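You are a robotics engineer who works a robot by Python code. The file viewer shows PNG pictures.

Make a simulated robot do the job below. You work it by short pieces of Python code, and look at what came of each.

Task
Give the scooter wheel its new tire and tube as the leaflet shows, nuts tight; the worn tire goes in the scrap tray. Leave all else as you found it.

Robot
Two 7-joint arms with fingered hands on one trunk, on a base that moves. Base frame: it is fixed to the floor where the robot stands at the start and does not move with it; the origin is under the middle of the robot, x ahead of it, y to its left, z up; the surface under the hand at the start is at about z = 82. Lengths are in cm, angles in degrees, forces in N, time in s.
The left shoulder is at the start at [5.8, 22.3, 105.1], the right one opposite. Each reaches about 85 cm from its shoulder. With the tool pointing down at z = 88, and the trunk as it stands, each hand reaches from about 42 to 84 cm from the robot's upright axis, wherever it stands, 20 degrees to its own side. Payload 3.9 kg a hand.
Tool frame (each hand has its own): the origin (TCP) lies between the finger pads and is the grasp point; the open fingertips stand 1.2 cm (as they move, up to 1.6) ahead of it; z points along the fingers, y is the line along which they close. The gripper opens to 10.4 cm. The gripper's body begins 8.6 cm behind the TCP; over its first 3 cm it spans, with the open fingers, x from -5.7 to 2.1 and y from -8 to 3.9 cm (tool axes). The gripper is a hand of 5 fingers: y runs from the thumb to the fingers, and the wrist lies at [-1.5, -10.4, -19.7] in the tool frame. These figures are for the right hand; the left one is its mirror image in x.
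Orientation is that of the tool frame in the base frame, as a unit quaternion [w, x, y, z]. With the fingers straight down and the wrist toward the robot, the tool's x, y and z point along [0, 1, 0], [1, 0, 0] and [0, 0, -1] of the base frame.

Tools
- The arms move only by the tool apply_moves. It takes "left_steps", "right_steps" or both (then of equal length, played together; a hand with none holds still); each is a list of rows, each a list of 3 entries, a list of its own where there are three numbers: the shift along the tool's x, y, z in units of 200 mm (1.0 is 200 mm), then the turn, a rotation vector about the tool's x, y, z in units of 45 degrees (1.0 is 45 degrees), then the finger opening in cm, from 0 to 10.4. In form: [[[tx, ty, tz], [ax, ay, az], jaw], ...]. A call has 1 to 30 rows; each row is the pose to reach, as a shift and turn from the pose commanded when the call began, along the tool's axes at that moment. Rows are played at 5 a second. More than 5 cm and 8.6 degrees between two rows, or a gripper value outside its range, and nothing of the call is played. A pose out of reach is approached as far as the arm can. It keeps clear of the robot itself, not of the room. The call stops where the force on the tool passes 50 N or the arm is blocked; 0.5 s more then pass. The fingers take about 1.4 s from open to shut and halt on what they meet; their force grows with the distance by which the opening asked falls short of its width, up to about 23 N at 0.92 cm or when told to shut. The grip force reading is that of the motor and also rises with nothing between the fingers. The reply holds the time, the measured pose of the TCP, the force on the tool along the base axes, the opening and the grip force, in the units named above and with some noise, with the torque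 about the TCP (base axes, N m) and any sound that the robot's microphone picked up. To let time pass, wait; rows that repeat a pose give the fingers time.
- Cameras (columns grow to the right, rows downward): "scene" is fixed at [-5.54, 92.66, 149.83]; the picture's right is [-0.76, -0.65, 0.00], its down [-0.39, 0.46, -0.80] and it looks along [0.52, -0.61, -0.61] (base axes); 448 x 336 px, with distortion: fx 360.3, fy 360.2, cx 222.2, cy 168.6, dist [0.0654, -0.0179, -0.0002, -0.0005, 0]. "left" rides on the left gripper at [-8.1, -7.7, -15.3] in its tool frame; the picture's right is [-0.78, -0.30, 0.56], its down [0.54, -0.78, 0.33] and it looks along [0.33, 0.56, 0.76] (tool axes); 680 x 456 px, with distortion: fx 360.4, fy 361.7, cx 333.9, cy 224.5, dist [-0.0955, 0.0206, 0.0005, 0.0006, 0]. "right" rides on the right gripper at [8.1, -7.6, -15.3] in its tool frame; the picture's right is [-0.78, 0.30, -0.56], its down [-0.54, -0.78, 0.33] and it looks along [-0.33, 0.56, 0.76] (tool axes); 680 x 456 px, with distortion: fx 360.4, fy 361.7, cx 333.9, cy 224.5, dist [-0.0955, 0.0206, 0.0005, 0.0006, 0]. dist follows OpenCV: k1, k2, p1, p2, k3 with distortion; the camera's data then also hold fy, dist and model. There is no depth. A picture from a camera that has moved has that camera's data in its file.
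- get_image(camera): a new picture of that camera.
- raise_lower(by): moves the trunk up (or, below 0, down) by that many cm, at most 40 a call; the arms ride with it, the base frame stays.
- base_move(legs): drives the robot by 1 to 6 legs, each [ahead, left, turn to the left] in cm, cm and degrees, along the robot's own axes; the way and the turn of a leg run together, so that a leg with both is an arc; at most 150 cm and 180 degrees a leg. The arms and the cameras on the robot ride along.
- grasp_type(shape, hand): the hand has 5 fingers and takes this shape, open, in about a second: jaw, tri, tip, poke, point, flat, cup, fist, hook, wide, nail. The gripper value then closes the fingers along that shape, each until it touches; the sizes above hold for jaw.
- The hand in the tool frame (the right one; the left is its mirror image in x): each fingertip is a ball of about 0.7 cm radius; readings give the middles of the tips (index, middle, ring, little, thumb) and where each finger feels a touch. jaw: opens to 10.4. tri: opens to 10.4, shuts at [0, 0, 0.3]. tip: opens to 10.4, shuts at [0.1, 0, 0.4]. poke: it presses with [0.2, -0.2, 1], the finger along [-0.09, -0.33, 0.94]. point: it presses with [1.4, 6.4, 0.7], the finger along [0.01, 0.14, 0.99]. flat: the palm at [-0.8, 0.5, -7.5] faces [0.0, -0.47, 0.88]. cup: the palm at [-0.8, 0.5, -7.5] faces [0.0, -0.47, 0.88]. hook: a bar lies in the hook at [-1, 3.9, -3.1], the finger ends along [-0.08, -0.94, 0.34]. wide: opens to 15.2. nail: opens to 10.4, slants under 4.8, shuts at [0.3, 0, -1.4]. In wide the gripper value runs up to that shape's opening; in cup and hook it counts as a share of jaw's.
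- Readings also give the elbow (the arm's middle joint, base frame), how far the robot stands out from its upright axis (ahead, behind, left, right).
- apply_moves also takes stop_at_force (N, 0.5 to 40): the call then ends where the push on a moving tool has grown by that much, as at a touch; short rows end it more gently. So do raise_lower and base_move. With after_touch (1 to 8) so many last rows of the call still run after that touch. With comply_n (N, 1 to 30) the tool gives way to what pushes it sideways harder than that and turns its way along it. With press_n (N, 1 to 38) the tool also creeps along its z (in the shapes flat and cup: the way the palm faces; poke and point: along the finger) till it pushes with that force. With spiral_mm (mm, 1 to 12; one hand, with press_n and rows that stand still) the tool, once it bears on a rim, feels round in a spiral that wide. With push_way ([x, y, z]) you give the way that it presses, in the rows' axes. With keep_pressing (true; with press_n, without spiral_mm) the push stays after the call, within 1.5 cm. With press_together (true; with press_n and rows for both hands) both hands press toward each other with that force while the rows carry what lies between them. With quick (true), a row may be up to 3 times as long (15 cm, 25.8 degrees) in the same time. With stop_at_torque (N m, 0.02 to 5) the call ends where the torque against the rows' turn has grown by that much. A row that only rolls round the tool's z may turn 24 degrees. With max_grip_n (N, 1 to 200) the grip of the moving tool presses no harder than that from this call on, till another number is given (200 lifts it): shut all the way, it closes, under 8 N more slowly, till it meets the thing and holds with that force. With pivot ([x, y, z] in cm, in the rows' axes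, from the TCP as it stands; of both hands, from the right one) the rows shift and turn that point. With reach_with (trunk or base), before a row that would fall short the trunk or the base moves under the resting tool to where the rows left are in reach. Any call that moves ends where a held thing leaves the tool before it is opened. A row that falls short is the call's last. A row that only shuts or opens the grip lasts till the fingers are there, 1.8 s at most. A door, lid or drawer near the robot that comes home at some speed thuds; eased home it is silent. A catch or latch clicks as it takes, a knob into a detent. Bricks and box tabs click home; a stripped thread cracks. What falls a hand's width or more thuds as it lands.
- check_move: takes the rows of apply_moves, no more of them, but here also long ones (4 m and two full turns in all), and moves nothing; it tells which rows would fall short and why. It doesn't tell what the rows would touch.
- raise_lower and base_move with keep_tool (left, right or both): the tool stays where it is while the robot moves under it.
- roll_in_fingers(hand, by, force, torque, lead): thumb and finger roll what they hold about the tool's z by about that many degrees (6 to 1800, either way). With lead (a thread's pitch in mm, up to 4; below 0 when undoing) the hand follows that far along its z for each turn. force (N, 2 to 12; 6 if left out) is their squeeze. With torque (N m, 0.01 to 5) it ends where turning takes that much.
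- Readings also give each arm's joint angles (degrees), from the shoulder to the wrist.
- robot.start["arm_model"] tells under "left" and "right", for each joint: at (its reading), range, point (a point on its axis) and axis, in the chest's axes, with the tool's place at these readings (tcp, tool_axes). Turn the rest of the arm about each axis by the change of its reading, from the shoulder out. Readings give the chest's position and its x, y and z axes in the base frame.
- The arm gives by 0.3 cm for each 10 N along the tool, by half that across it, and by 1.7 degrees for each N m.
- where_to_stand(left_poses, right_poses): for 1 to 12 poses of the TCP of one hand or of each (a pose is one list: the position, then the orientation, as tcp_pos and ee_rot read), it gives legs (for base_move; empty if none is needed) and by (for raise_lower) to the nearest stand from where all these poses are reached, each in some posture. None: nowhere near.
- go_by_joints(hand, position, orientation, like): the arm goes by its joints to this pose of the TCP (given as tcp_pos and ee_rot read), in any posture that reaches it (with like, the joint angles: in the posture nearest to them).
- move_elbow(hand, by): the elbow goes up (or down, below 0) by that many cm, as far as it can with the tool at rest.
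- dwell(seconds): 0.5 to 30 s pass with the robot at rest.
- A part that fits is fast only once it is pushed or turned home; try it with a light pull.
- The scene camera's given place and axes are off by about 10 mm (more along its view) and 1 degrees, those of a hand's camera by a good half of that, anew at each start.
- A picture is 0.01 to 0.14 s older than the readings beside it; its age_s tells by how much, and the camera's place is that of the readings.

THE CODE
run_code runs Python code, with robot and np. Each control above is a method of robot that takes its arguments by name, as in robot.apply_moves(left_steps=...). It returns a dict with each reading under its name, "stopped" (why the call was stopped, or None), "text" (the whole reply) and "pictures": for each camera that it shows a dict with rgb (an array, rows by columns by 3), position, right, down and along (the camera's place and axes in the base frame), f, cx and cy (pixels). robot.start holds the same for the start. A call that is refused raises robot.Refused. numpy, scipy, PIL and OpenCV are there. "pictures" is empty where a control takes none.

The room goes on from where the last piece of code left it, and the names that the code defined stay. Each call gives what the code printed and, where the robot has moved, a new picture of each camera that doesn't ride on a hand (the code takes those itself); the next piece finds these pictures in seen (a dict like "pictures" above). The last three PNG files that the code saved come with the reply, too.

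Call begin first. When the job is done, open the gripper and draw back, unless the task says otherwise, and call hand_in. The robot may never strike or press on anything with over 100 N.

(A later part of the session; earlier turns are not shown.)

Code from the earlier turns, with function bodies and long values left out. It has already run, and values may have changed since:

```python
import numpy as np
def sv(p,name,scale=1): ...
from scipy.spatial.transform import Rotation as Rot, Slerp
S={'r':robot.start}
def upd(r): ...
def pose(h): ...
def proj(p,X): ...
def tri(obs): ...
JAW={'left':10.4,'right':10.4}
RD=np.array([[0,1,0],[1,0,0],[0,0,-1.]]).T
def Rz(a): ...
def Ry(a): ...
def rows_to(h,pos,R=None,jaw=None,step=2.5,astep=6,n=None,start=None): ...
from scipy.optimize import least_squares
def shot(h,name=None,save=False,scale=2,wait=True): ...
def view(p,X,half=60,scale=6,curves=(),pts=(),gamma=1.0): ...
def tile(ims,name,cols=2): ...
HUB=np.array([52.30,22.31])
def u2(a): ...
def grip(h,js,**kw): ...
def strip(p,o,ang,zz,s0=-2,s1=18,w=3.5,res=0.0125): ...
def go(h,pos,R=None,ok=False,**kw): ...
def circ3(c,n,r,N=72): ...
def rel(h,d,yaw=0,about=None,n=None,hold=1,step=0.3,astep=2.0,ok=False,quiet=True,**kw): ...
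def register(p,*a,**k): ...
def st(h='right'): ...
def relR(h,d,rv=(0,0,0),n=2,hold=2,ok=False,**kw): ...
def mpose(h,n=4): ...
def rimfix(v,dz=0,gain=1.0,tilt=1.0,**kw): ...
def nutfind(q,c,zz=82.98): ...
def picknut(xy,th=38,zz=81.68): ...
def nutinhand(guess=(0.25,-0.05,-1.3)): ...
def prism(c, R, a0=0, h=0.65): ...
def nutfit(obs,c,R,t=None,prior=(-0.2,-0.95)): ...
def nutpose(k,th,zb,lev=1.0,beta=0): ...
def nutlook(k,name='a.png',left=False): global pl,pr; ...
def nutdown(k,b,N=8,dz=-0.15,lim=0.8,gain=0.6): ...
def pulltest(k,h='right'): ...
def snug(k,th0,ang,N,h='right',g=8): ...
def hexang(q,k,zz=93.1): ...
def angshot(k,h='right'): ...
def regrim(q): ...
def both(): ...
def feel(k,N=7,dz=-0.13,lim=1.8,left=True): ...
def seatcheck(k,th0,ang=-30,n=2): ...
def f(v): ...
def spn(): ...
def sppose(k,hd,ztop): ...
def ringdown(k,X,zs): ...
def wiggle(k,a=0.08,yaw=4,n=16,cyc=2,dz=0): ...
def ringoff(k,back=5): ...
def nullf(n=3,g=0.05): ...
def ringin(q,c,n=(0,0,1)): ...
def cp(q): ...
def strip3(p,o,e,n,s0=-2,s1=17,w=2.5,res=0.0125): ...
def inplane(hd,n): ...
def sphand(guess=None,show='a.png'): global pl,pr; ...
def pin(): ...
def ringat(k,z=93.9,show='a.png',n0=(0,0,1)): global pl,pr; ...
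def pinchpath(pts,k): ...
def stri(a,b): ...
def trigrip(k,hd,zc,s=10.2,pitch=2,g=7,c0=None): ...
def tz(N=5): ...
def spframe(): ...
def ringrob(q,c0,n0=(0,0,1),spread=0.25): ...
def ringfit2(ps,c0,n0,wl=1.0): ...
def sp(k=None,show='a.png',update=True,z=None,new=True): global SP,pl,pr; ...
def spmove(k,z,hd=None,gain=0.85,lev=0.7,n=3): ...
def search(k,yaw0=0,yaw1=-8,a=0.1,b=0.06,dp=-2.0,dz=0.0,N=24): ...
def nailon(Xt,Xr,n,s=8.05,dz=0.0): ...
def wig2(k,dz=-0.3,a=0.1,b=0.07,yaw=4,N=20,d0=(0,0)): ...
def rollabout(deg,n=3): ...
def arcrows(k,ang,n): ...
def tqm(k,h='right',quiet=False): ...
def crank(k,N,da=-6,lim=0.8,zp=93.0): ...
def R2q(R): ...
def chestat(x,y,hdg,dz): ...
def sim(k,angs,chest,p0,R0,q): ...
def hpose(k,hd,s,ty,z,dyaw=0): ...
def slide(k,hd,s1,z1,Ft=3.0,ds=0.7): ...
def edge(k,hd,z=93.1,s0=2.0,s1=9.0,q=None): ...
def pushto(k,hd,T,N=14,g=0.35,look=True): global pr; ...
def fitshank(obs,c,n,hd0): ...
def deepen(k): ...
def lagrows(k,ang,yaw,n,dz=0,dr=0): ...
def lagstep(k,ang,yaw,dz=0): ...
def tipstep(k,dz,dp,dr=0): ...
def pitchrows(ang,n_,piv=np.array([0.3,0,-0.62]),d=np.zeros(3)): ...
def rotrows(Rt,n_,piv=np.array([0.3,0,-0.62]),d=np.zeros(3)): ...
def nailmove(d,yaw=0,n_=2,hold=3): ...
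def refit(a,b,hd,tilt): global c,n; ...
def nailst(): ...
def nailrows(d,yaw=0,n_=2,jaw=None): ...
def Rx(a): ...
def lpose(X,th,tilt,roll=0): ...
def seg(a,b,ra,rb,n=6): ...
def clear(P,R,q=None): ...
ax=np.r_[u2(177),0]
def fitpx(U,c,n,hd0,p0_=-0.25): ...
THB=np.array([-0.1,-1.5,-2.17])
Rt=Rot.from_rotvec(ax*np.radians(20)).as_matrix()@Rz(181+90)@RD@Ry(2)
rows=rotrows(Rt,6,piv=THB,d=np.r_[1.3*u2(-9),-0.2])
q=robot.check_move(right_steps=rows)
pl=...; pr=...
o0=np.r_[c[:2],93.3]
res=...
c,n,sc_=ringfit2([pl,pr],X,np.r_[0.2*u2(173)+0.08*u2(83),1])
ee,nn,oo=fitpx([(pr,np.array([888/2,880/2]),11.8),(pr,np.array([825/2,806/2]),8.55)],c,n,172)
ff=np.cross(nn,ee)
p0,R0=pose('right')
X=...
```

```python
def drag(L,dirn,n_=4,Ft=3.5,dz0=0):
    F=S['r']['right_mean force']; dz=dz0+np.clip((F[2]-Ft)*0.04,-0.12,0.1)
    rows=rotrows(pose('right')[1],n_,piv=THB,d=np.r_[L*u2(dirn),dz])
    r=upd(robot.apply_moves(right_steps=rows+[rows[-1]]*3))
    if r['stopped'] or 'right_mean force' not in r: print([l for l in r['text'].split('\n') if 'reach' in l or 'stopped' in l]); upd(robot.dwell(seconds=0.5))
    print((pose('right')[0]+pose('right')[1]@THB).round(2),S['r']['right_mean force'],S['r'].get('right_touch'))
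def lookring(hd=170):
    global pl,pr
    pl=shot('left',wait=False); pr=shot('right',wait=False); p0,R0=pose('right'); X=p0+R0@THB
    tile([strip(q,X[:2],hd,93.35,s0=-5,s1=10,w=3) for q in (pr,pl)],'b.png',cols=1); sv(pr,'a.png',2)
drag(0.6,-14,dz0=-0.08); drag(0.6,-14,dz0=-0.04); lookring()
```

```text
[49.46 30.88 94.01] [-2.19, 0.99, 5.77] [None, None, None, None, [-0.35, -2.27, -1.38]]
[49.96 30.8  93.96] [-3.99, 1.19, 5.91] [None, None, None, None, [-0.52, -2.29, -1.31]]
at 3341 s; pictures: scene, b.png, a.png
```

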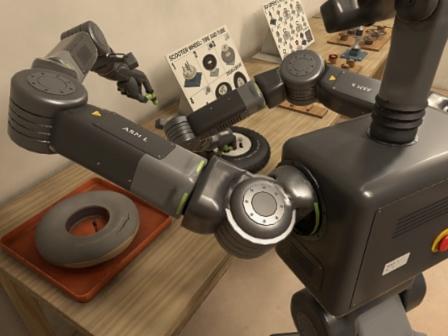

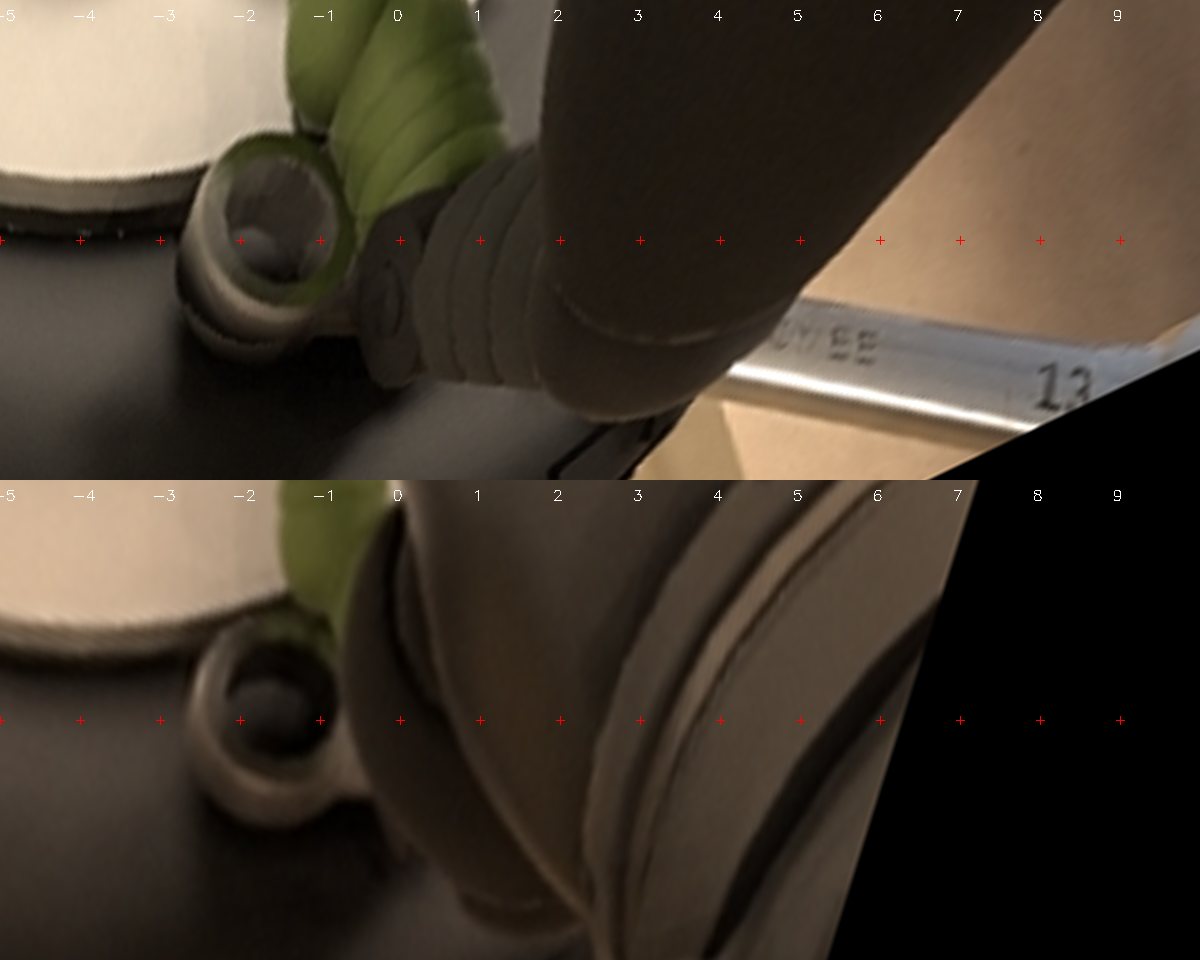

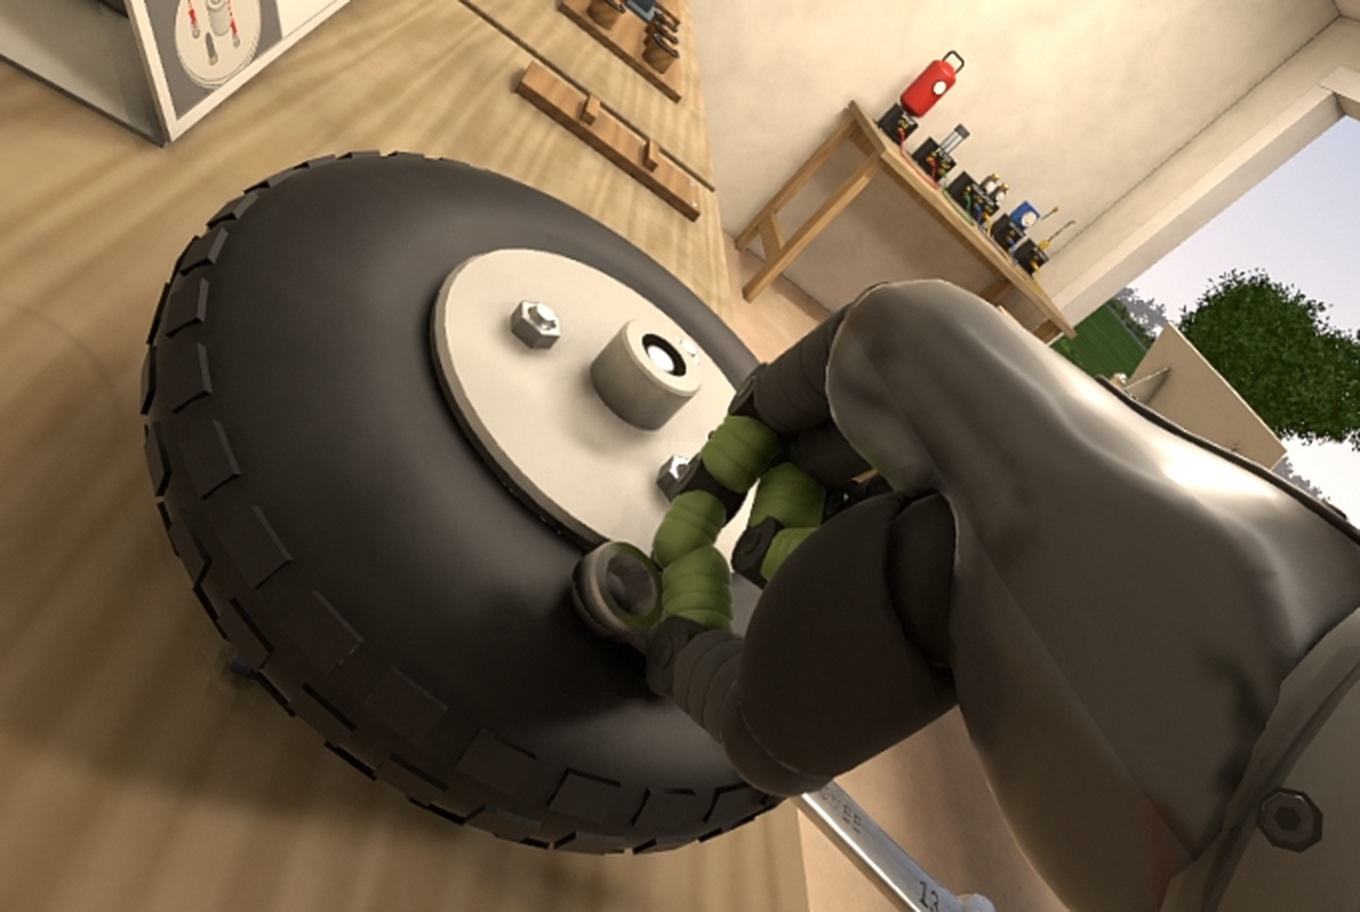

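```python
for i in range(3): drag(0.7,-12,Ft=4.5)
lookring()
```

```text
[50.66 30.56 94.09] [-2.8, 0.56, 3.9] [None, None, None, None, [-0.5, -2.32, -1.29]]
[51.42 30.45 94.07] [-3.43, 1.19, 5.92] [None, None, None, None, [-0.53, -2.23, -1.36]]
[51.91 30.43 93.95] [-4.1, 1.4, 6.13] [None, None, None, None, [-0.46, -2.32, -1.33]]
at 3349 s; pictures: scene, b.png, a.png
```

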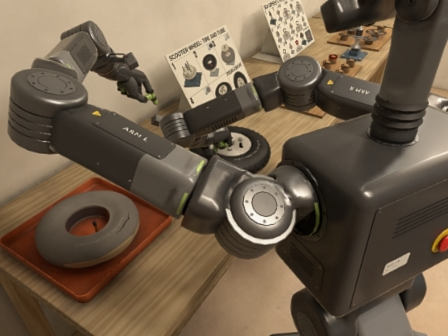

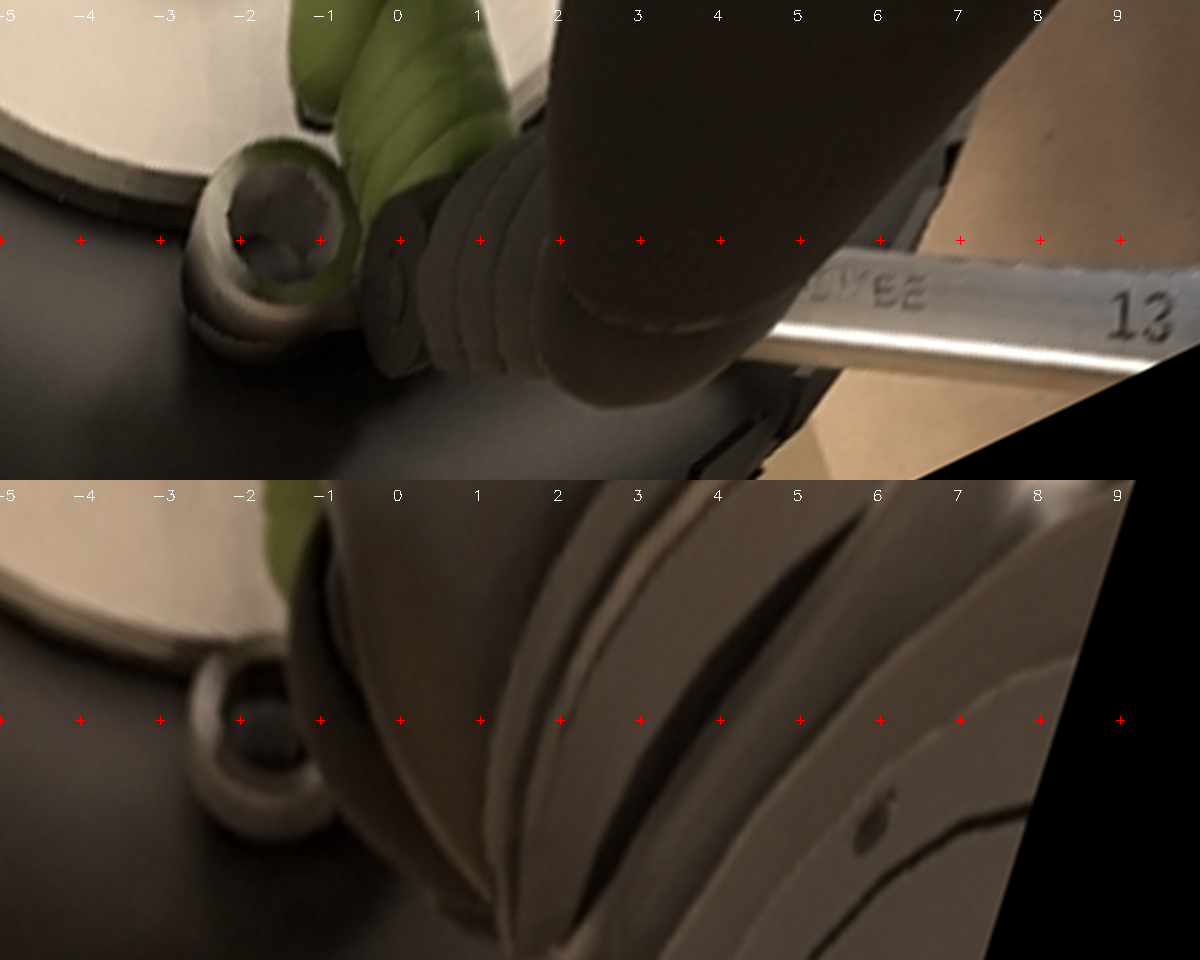

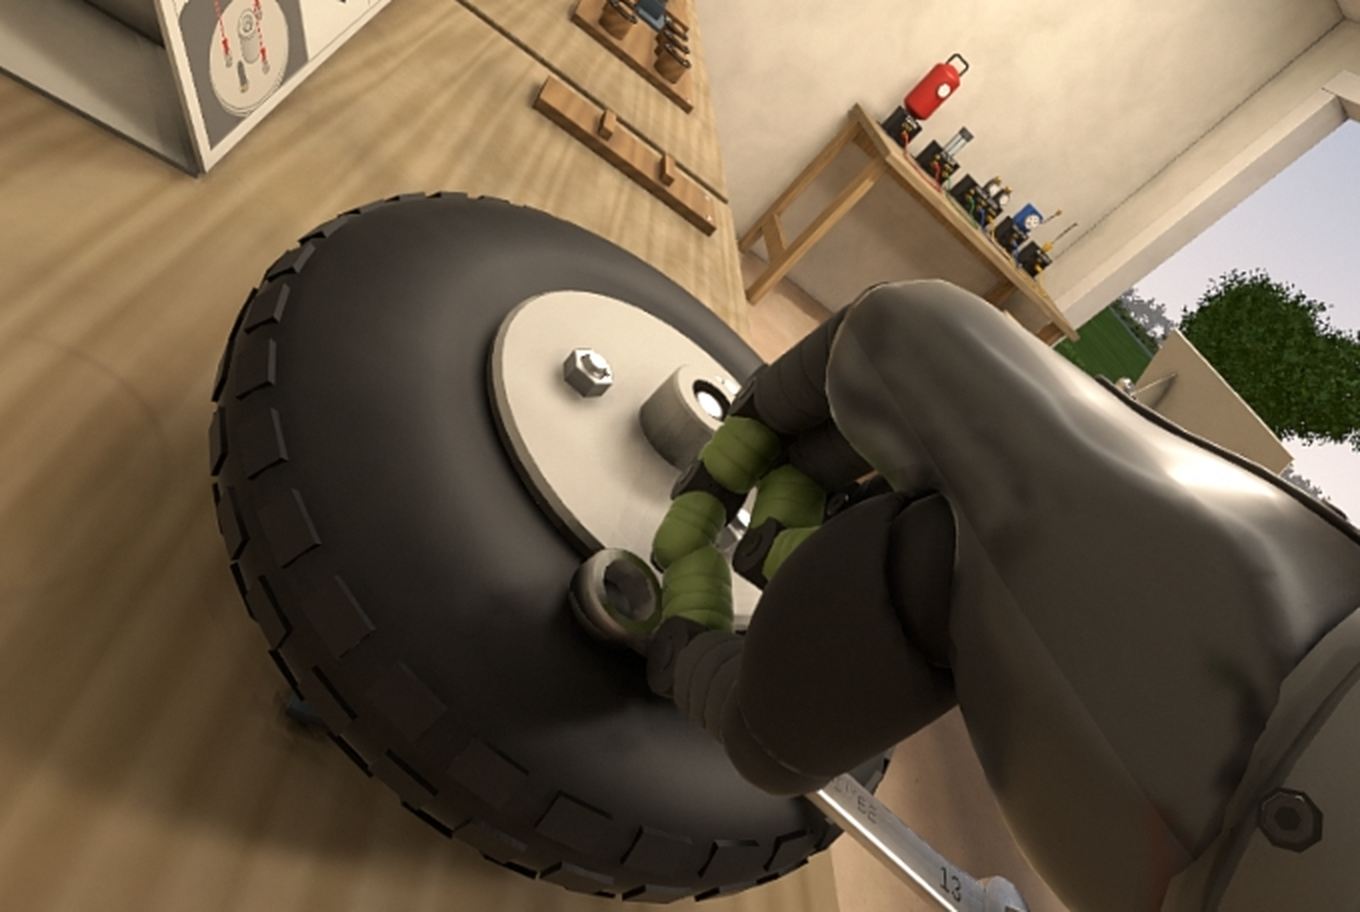

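```python
pL,RL=pose('left'); r=go('left',pL+[-3,8,5],RL,step=2,quiet=True,hold=0); r=upd(robot.dwell(seconds=0.5)); print(S['r']['right_mean force'])
for i in range(3): drag(0.7,-15,Ft=4.2)
lookring()
```

```text
[-3.68, 0.84, 5.32]
[52.85 30.1  94.01] [-3.26, 1.04, 3.68] [None, None, None, None, [-0.47, -2.32, -1.25]]
[53.5  29.99 94.  ] [-3.44, 0.56, 5.06] [None, None, None, None, [-0.51, -2.27, -1.29]]
[54.05 29.96 94.07] [-3.24, 0.43, 5.63] [None, None, None, None, [-0.5, -2.33, -1.35]]
at 3360 s; pictures: scene, b.png, a.png
```

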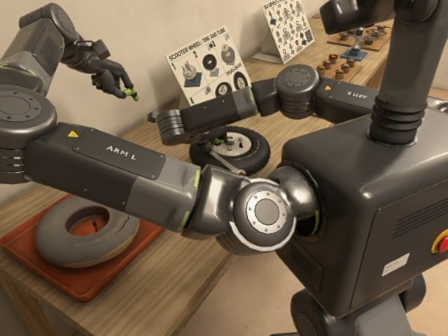

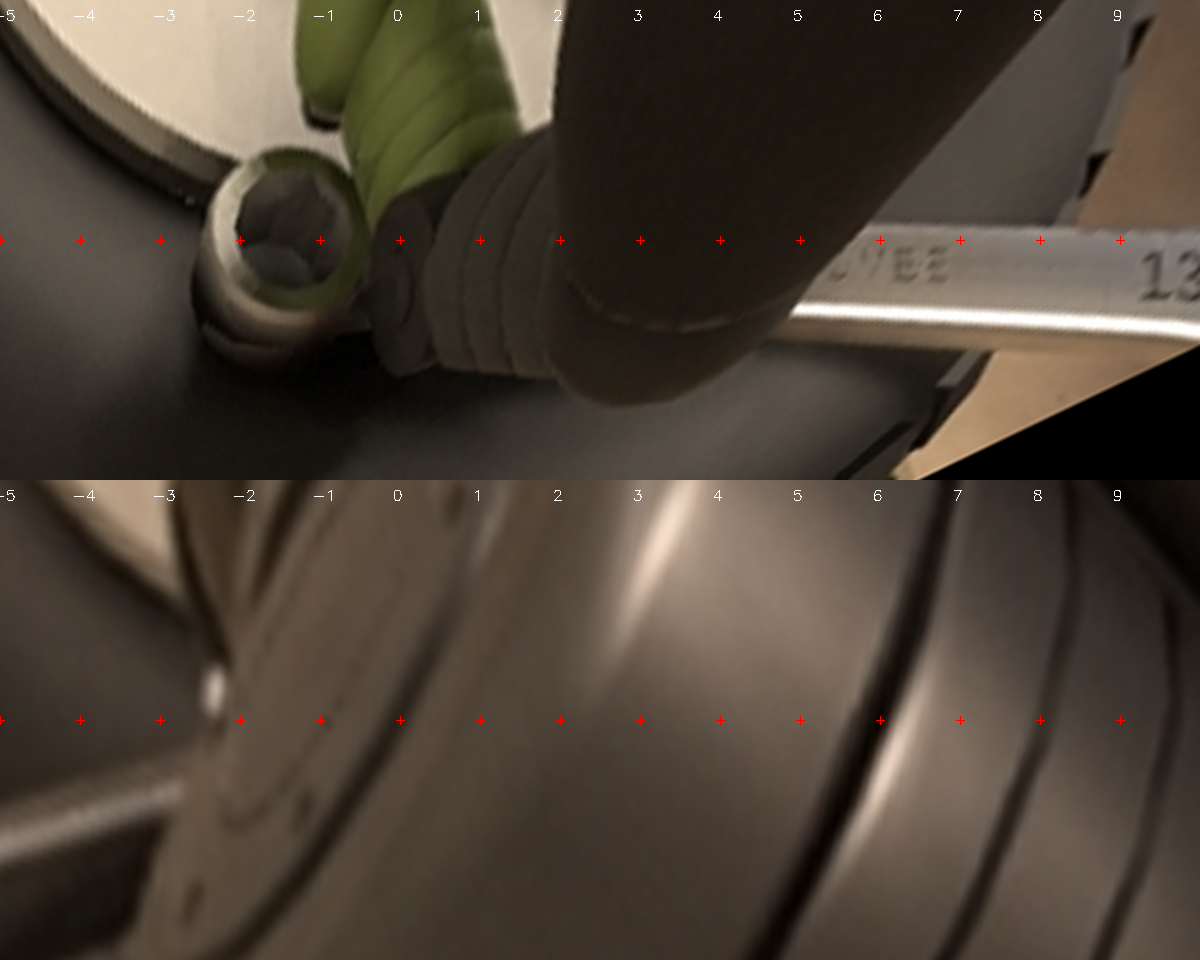

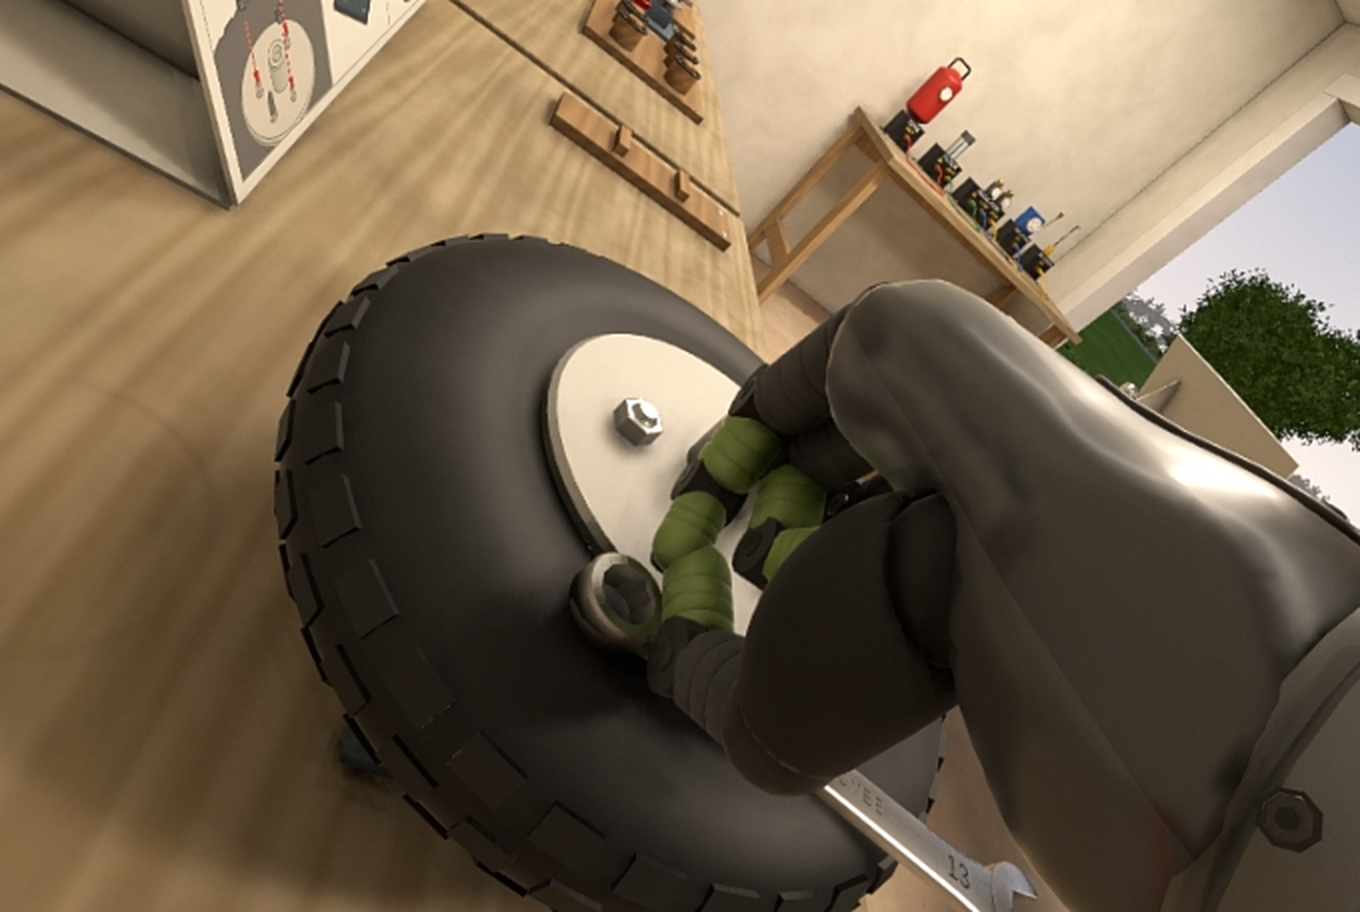

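```python
for i in range(4): drag(0.6,-18,Ft=4.0)
lookring()
```

```text
[54.61 29.67 94.09] [-1.98, 1.2, 3.8] [None, None, None, None, [-0.49, -2.25, -1.3]]
[55.3  29.44 94.02] [-2.0, 0.93, 3.27] [None, None, None, None, [-0.51, -2.28, -1.24]]
[55.81 29.21 94.17] [-2.01, 1.64, 4.72] [None, None, None, None, [-0.52, -2.41, -1.27]]
[56.11 28.65 94.04] [-2.61, 2.04, 5.45] [None, None, None, None, [-0.53, -2.54, -1.26]]
at 3370 s; pictures: scene, b.png, a.png
```

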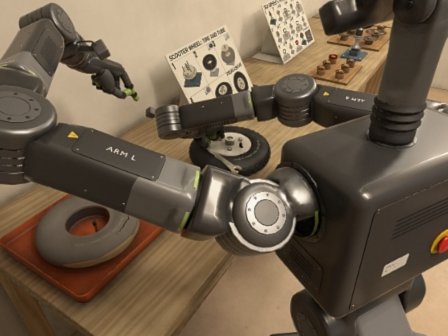

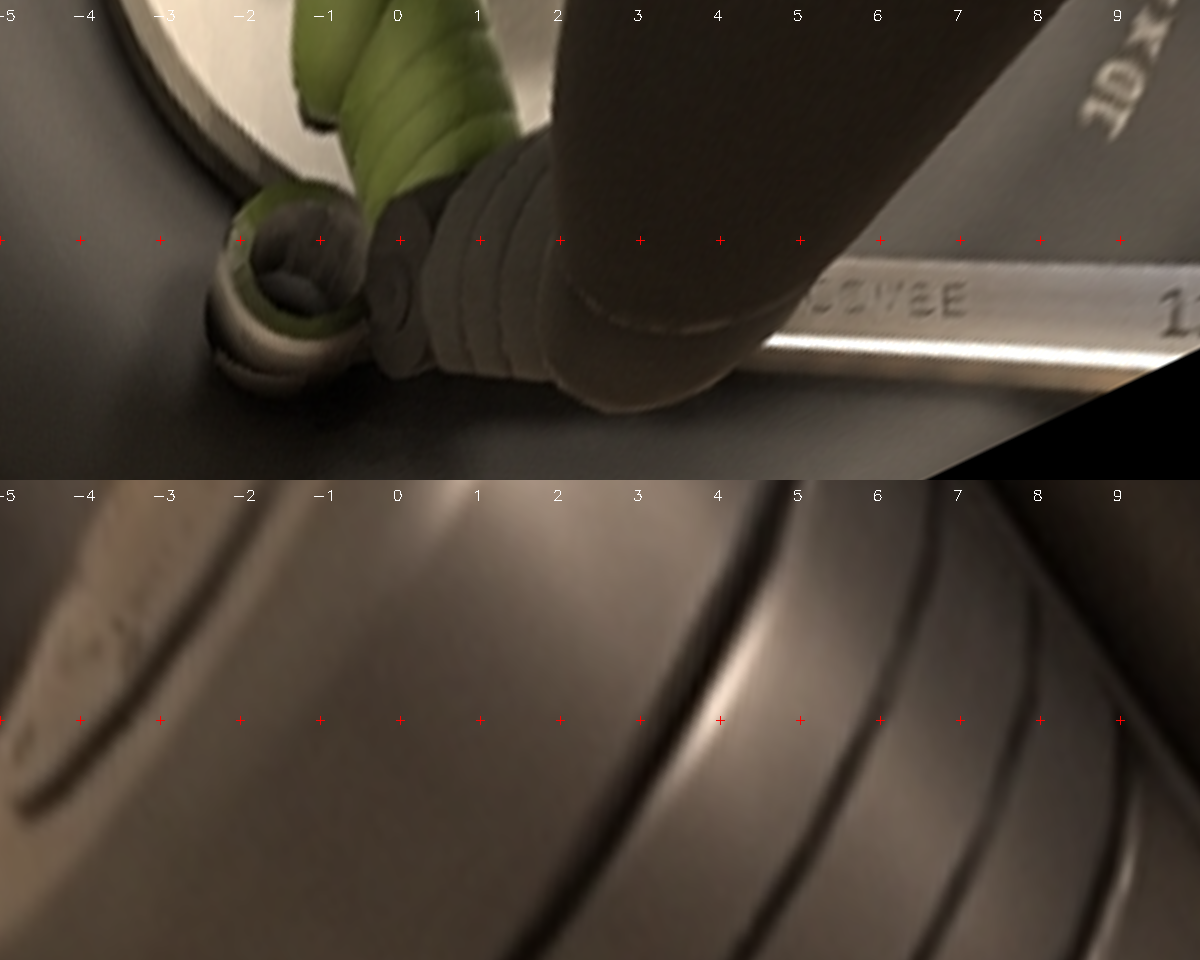

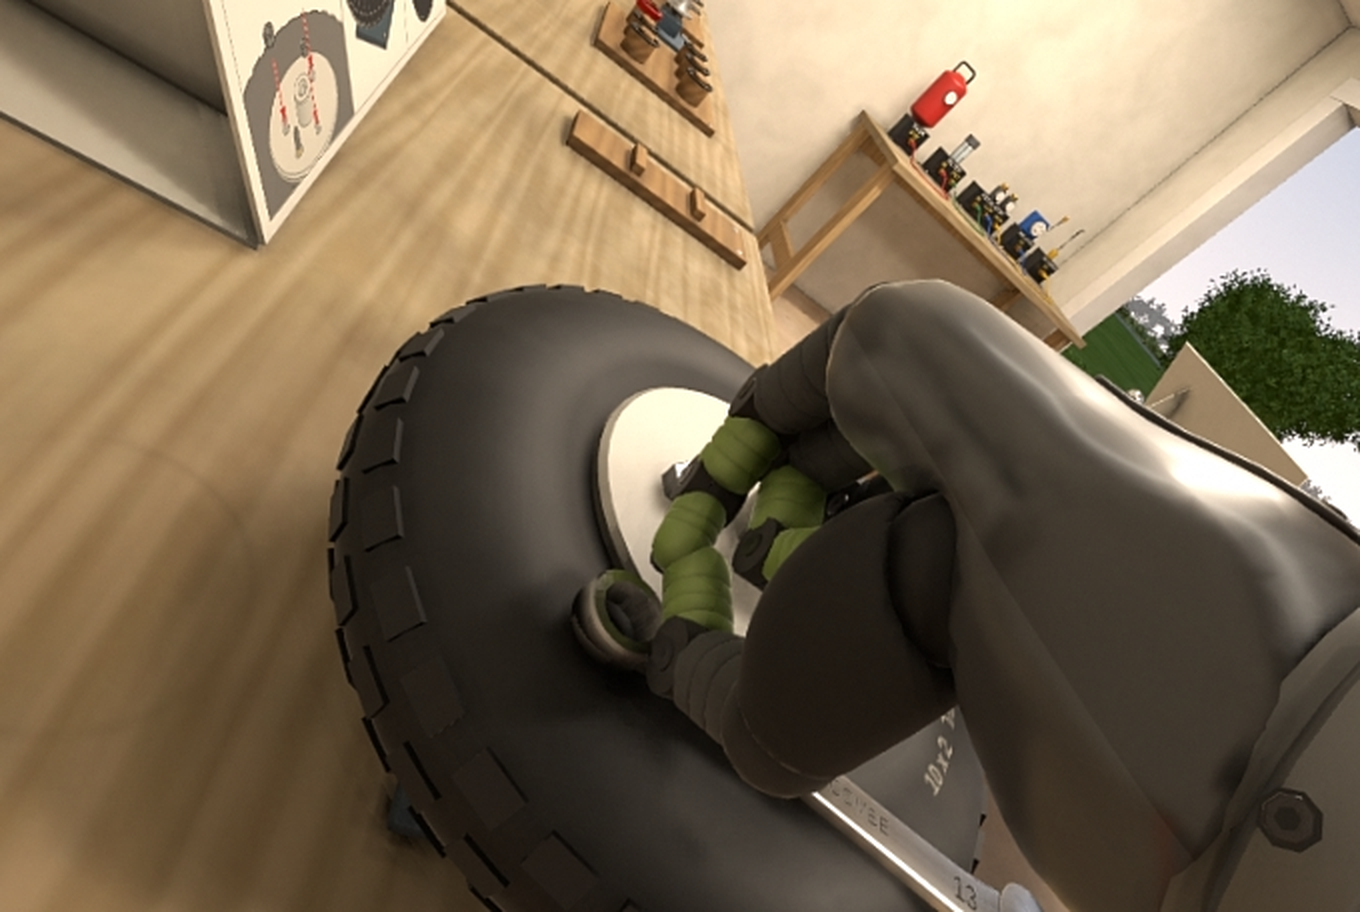

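```python
r=rel('right',[-0.1,0,0.5],step=0.1,hold=2); st(); lookring()
```

```text
[56.21 26.64 92.84] F [0.1, -0.05, 0.28] Ttool [ 0.02 -0.    0.01] w 0.0 gf 12.3 tipz [-1.49, -5.11, -5.82, -6.54, -1.62]
at 3375 s; pictures: scene, b.png, a.png
```

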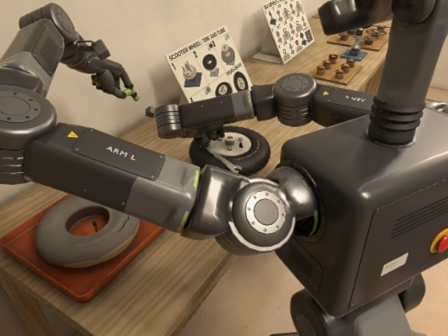

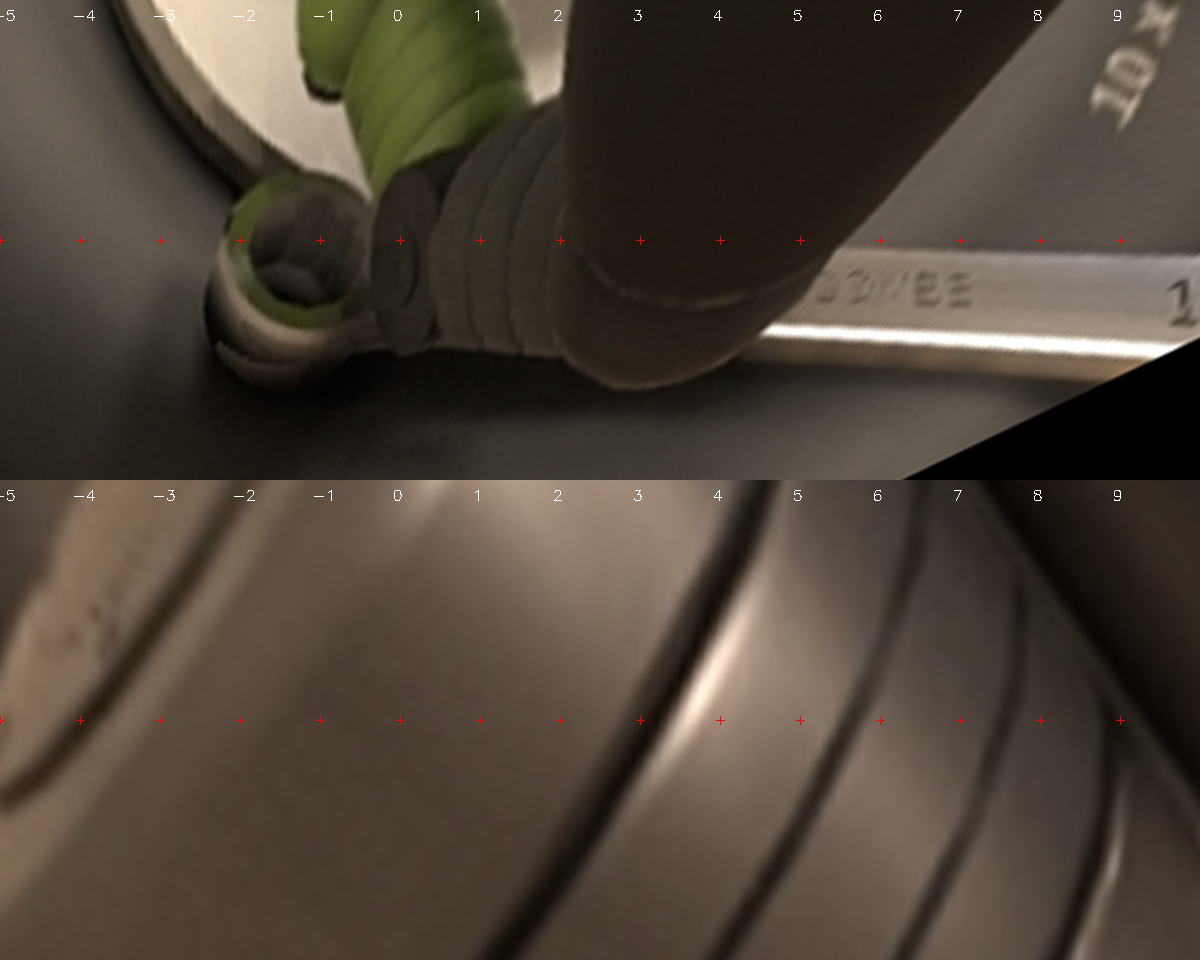

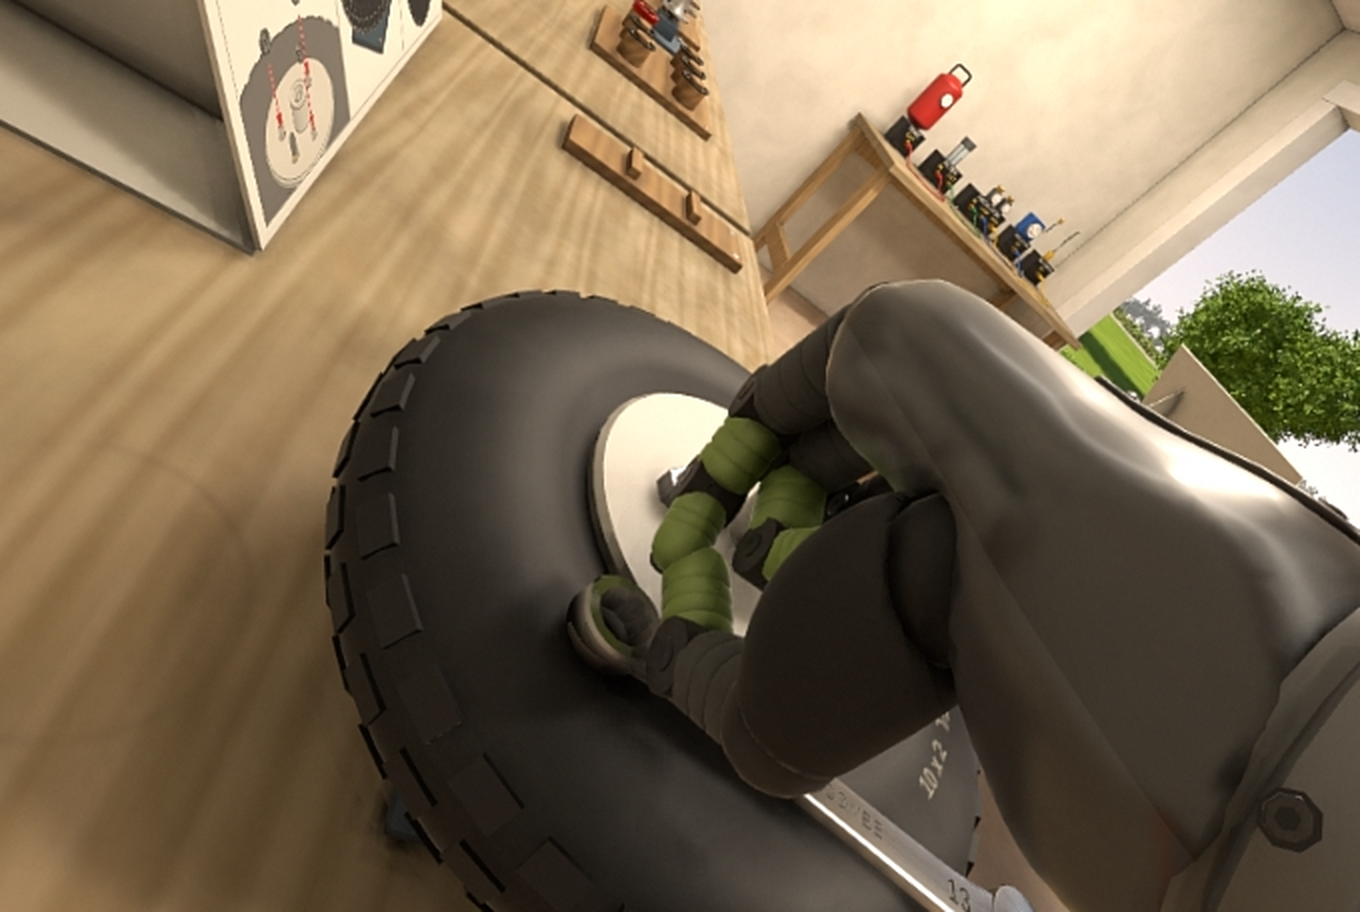

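```python
r=rel('right',[0,0,3.0],step=0.6,hold=0)
RG=Rz(171+90)@RD; PG=np.r_[49.4,30.1,96.0]
r=go('right',PG,RG,jaw=2.4,step=0.8,astep=3,quiet=True,hold=1)
r=upd(robot.grasp_type(shape='jaw',hand='left')); JAW['left']=10.4
r=go('left',np.array([67,45,107.]),Rz(-78)@RD,step=1.5,astep=4,quiet=True,hold=1)
pl,pr=both(); st()
c,n,sc_=ringfit2([pl,pr],np.r_[57.3,28.8,93.35],[0,0,1.]); print(c,n,sc_)
tile([view(q,c,half=50,scale=7,curves=[circ3(c,n,0.735),circ3(c,n,1.02),circ3(c-0.9*n,n,1.02)]) for q in (pl,pr)],'a.png')
tile([strip(q,c,170,93.0,s0=-2,s1=16,w=2.2) for q in (pr,pl)],'b.png',cols=1)
```

```text
[49.29 30.07 96.07] F [0.14, -0.27, -0.01] Ttool [ 0.01 -0.02 -0.02] w 2.49 gf 0.1 tipz [-1.35, -4.74, -5.49, -6.19, -1.52]
[57.291 28.72  93.454] [ 0.024 -0.008  1.   ] 26.89490552945314
at 3387 s; pictures: scene, a.png, b.png
```

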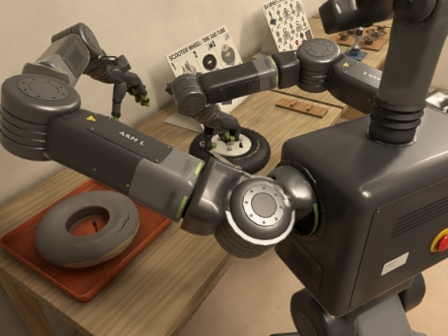

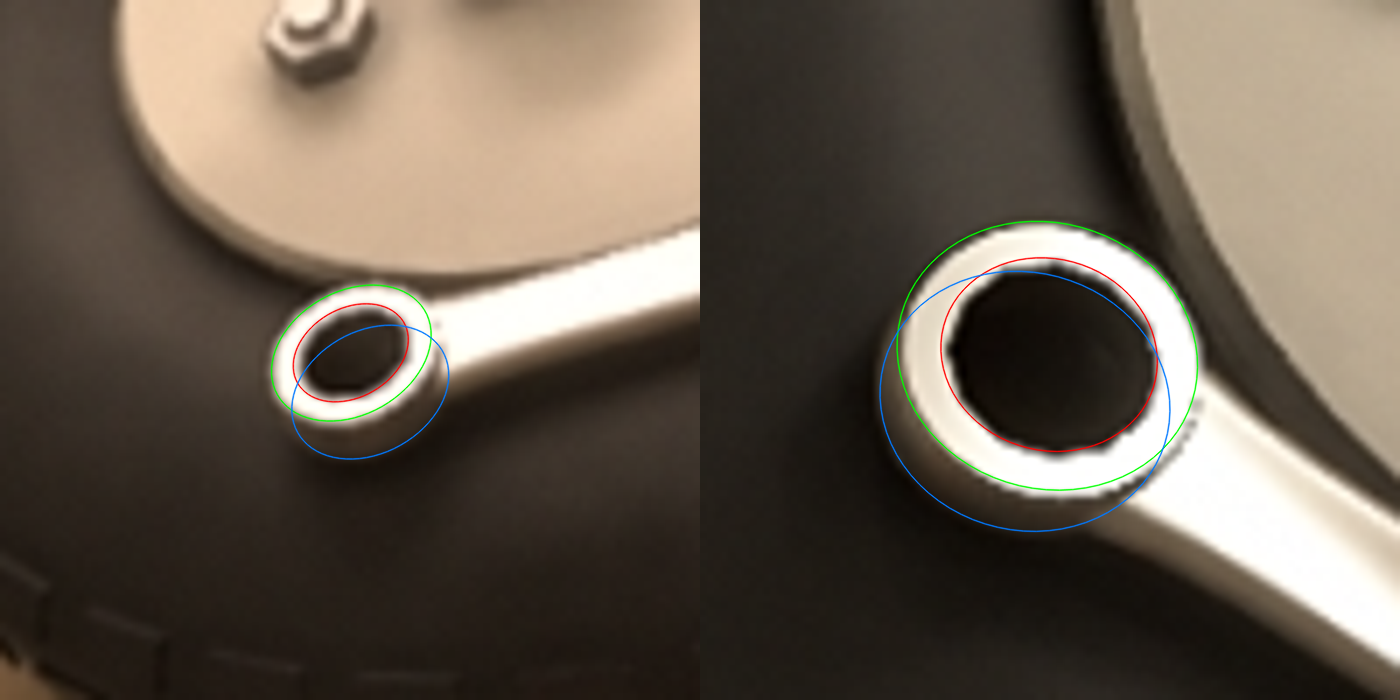

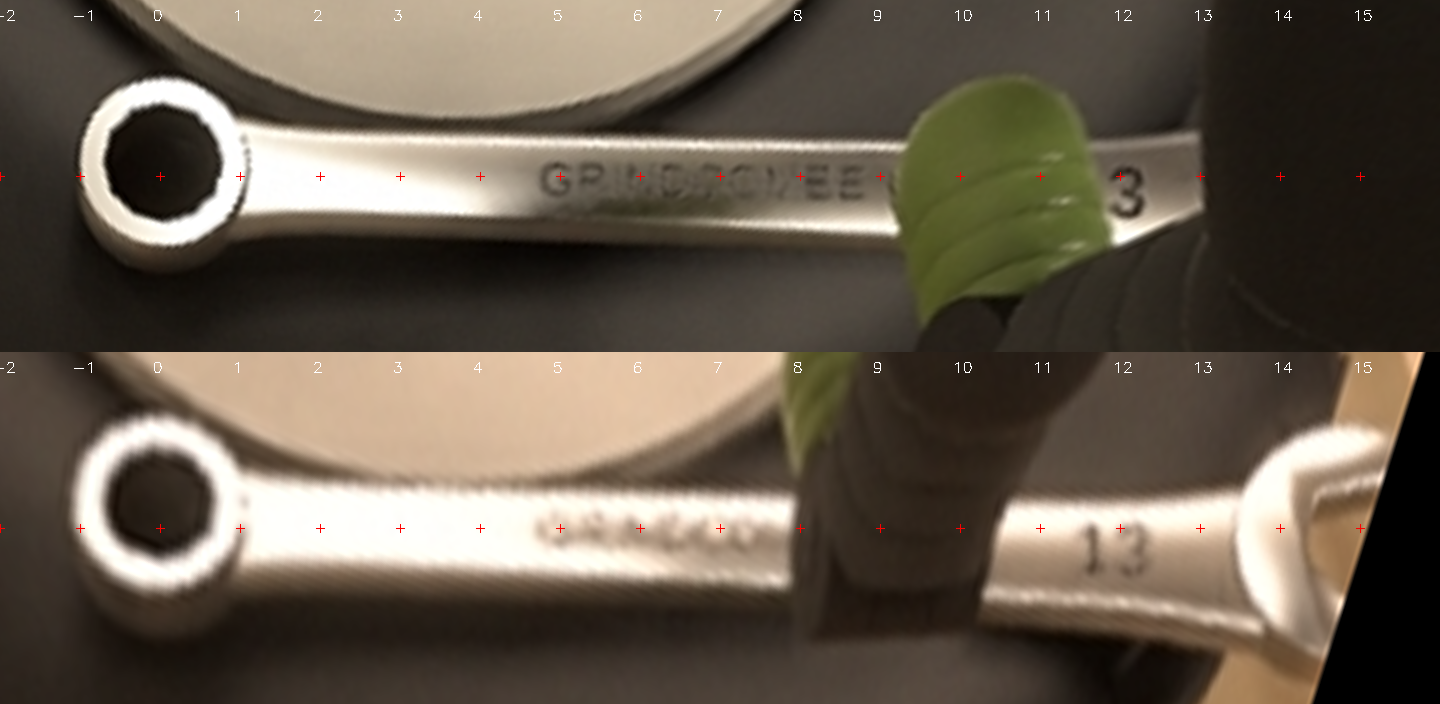

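```python
o=np.r_[c[:2],93.0]; e=np.r_[u2(170),0]; f_=np.r_[u2(260),0]
ee,nn,oo=fitshank([(pr,(4.72,-0.03),4.7),(pr,(8.8,-0.08),8.77),(pl,(4.7,0.03),4.7),(pl,(11.93,-0.25),11.8)],c,np.array([0,0,1.]),169.5)
print(oo+8.05*ee,nn)
n,top=nailon(oo+6.8*ee,oo+0.25*nn,nn,s=8.0)
r=upd(robot.dwell(seconds=0.5))
for i in range(4):
    if S['r']['right_mean force'][2]>2.2: break
    r=rel('right',[0,0,-0.08],n=1,hold=3)
st(); print(S['r'].get('right_touch'))
r=grip('right',[1.9,1.6,0,0,0],max_grip_n=5); r=upd(robot.dwell(seconds=0.5)); st(); print(S['r'].get('right_touch'))
SP={'c':np.array([8.1,-0.1,-1.6]),'n':np.array([0,0,-1.])}; c=sp()
```

```text
hd 168.8 pitch -0.5 [-0.031 -0.028 -0.021] [ 0.5  0.1  0.1  0.9  0.4 -0.  -1.7 -0.2 -0.2 -0.2 -0.2]
[49.367 30.26  93.086] [-0.008  0.002  1.   ]
L 6.800000000000001 e.n 3.9256861797980654e-16
[49.304 30.151 91.985]
[49.26 30.05 92.62] F [-0.5, 0.3, -0.4] Ttool [-0.01 -0.01 -0.02] w 2.49 gf 0.1 tipz [-1.35, -4.74, -5.49, -6.19, -1.52]
[49.27 30.1  91.69] F [0.2, 0.8, 0.4] Ttool [-0.01 -0.01  0.01] w 2.49 gf 0.0 tipz [-1.35, -4.74, -5.49, -6.19, -1.52]
[-0.026  0.056  0.295] None
[49.1  30.13 91.75] F [-0.74, -0.49, 2.84] Ttool [-0.11  0.02  0.04] w 2.51 gf 0.1 tipz [-1.37, -4.74, -5.49, -6.19, -1.52]
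None
right t 3406.6 pos [49.11, 30.15, 91.71] q [0.0, 0.995, -0.097, 0.003] F [0.2, 0.5, 1.9] T [0.0, 0.0, 0.01] w 1.16 gf 5.4 stop None
   >> left_mean force: [-0.19, 0.06, 0.12]
   >> right_mean force: [-0.24, 0.16, 1.17]
   >> right_touch: [[0.11, 0.7, -1.04], -, -, -, [0.22, -0.7, -1.04]]
   >> right joints allow a turn about the tool's z of: [30.0, -300.0]
   tips [[0.42, 1.24, -1.58], [-0.89, -0.28, -5.68], [-2.61, -0.49, -6.38], [-3.69, -0.64, -6.89], [0.3, -1.29, -1.67]]
[49.13 30.14 91.72] F [-0.29, 0.09, 2.35] Ttool [-0.01  0.02 -0.01] w 1.14 gf 4.7 tipz [-1.43, -5.68, -6.38, -6.89, -1.67]
[[0.05, 0.59, -1.02], None, None, None, [0.12, -0.73, -1.03]]
c [57.11 28.39] z 93.29 hd 167.0 pitch -0.5 roll -0.5 | tool [ 8.17  0.18 -1.53] [ 0.01 -0.01] sc 26.5 pin 92.64 w 1.14 F [-0.27, 0.42, 2.22] [-0.96, -1.12]
at 3409 s; pictures: scene, a.png
```

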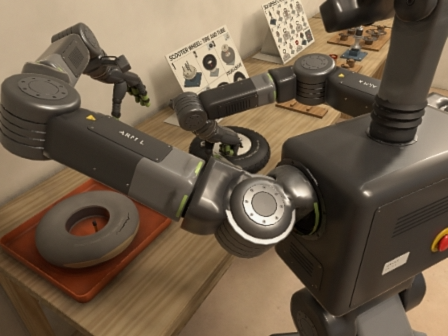

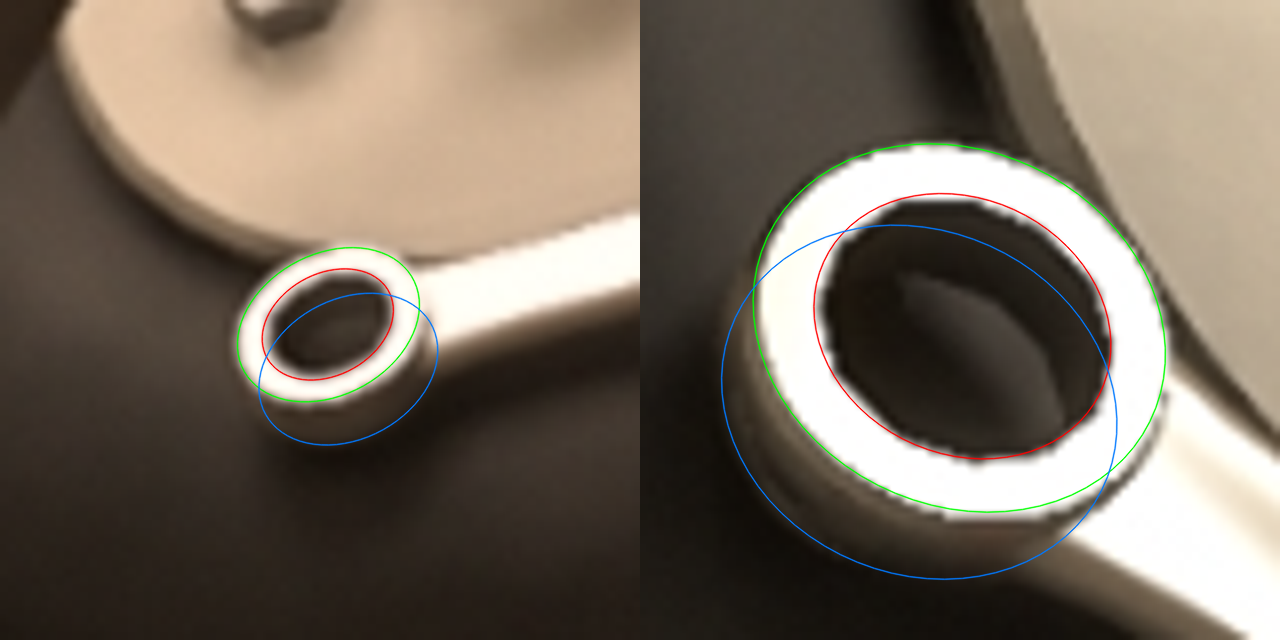

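```python
r=relR('right',[0,0,1.5],rv=(0,3,0),n=8,hold=2); c=sp()
P,R=sppose('b',-71,95.9); print(P)
print(robot.check_move(right_steps=rows_to('right',P,R,None,n=12))['text'][:200])
```

```text
c [57.16 28.77] z 94.80 hd 169.9 pitch -2.6 roll 1.3 | tool [ 8.18 -0.21 -1.33] [0.11 0.02] sc 25.8 pin 93.89 w 1.06 F [0.09, -0.4, -0.48] [-0.89, -0.99]
[58.559 15.292 93.712]
every row is in reach
right fingertips at the last pose, as now bent (base frame): [[59.6, 15.9, 95.2], [58.7, 13.8, 99.3], [59.0, 12.1, 99.8], [59.2, 10.9, 100.2], [57.3, 15.0, 95.2]]
at 3418 s; pictures: scene, a.png
```

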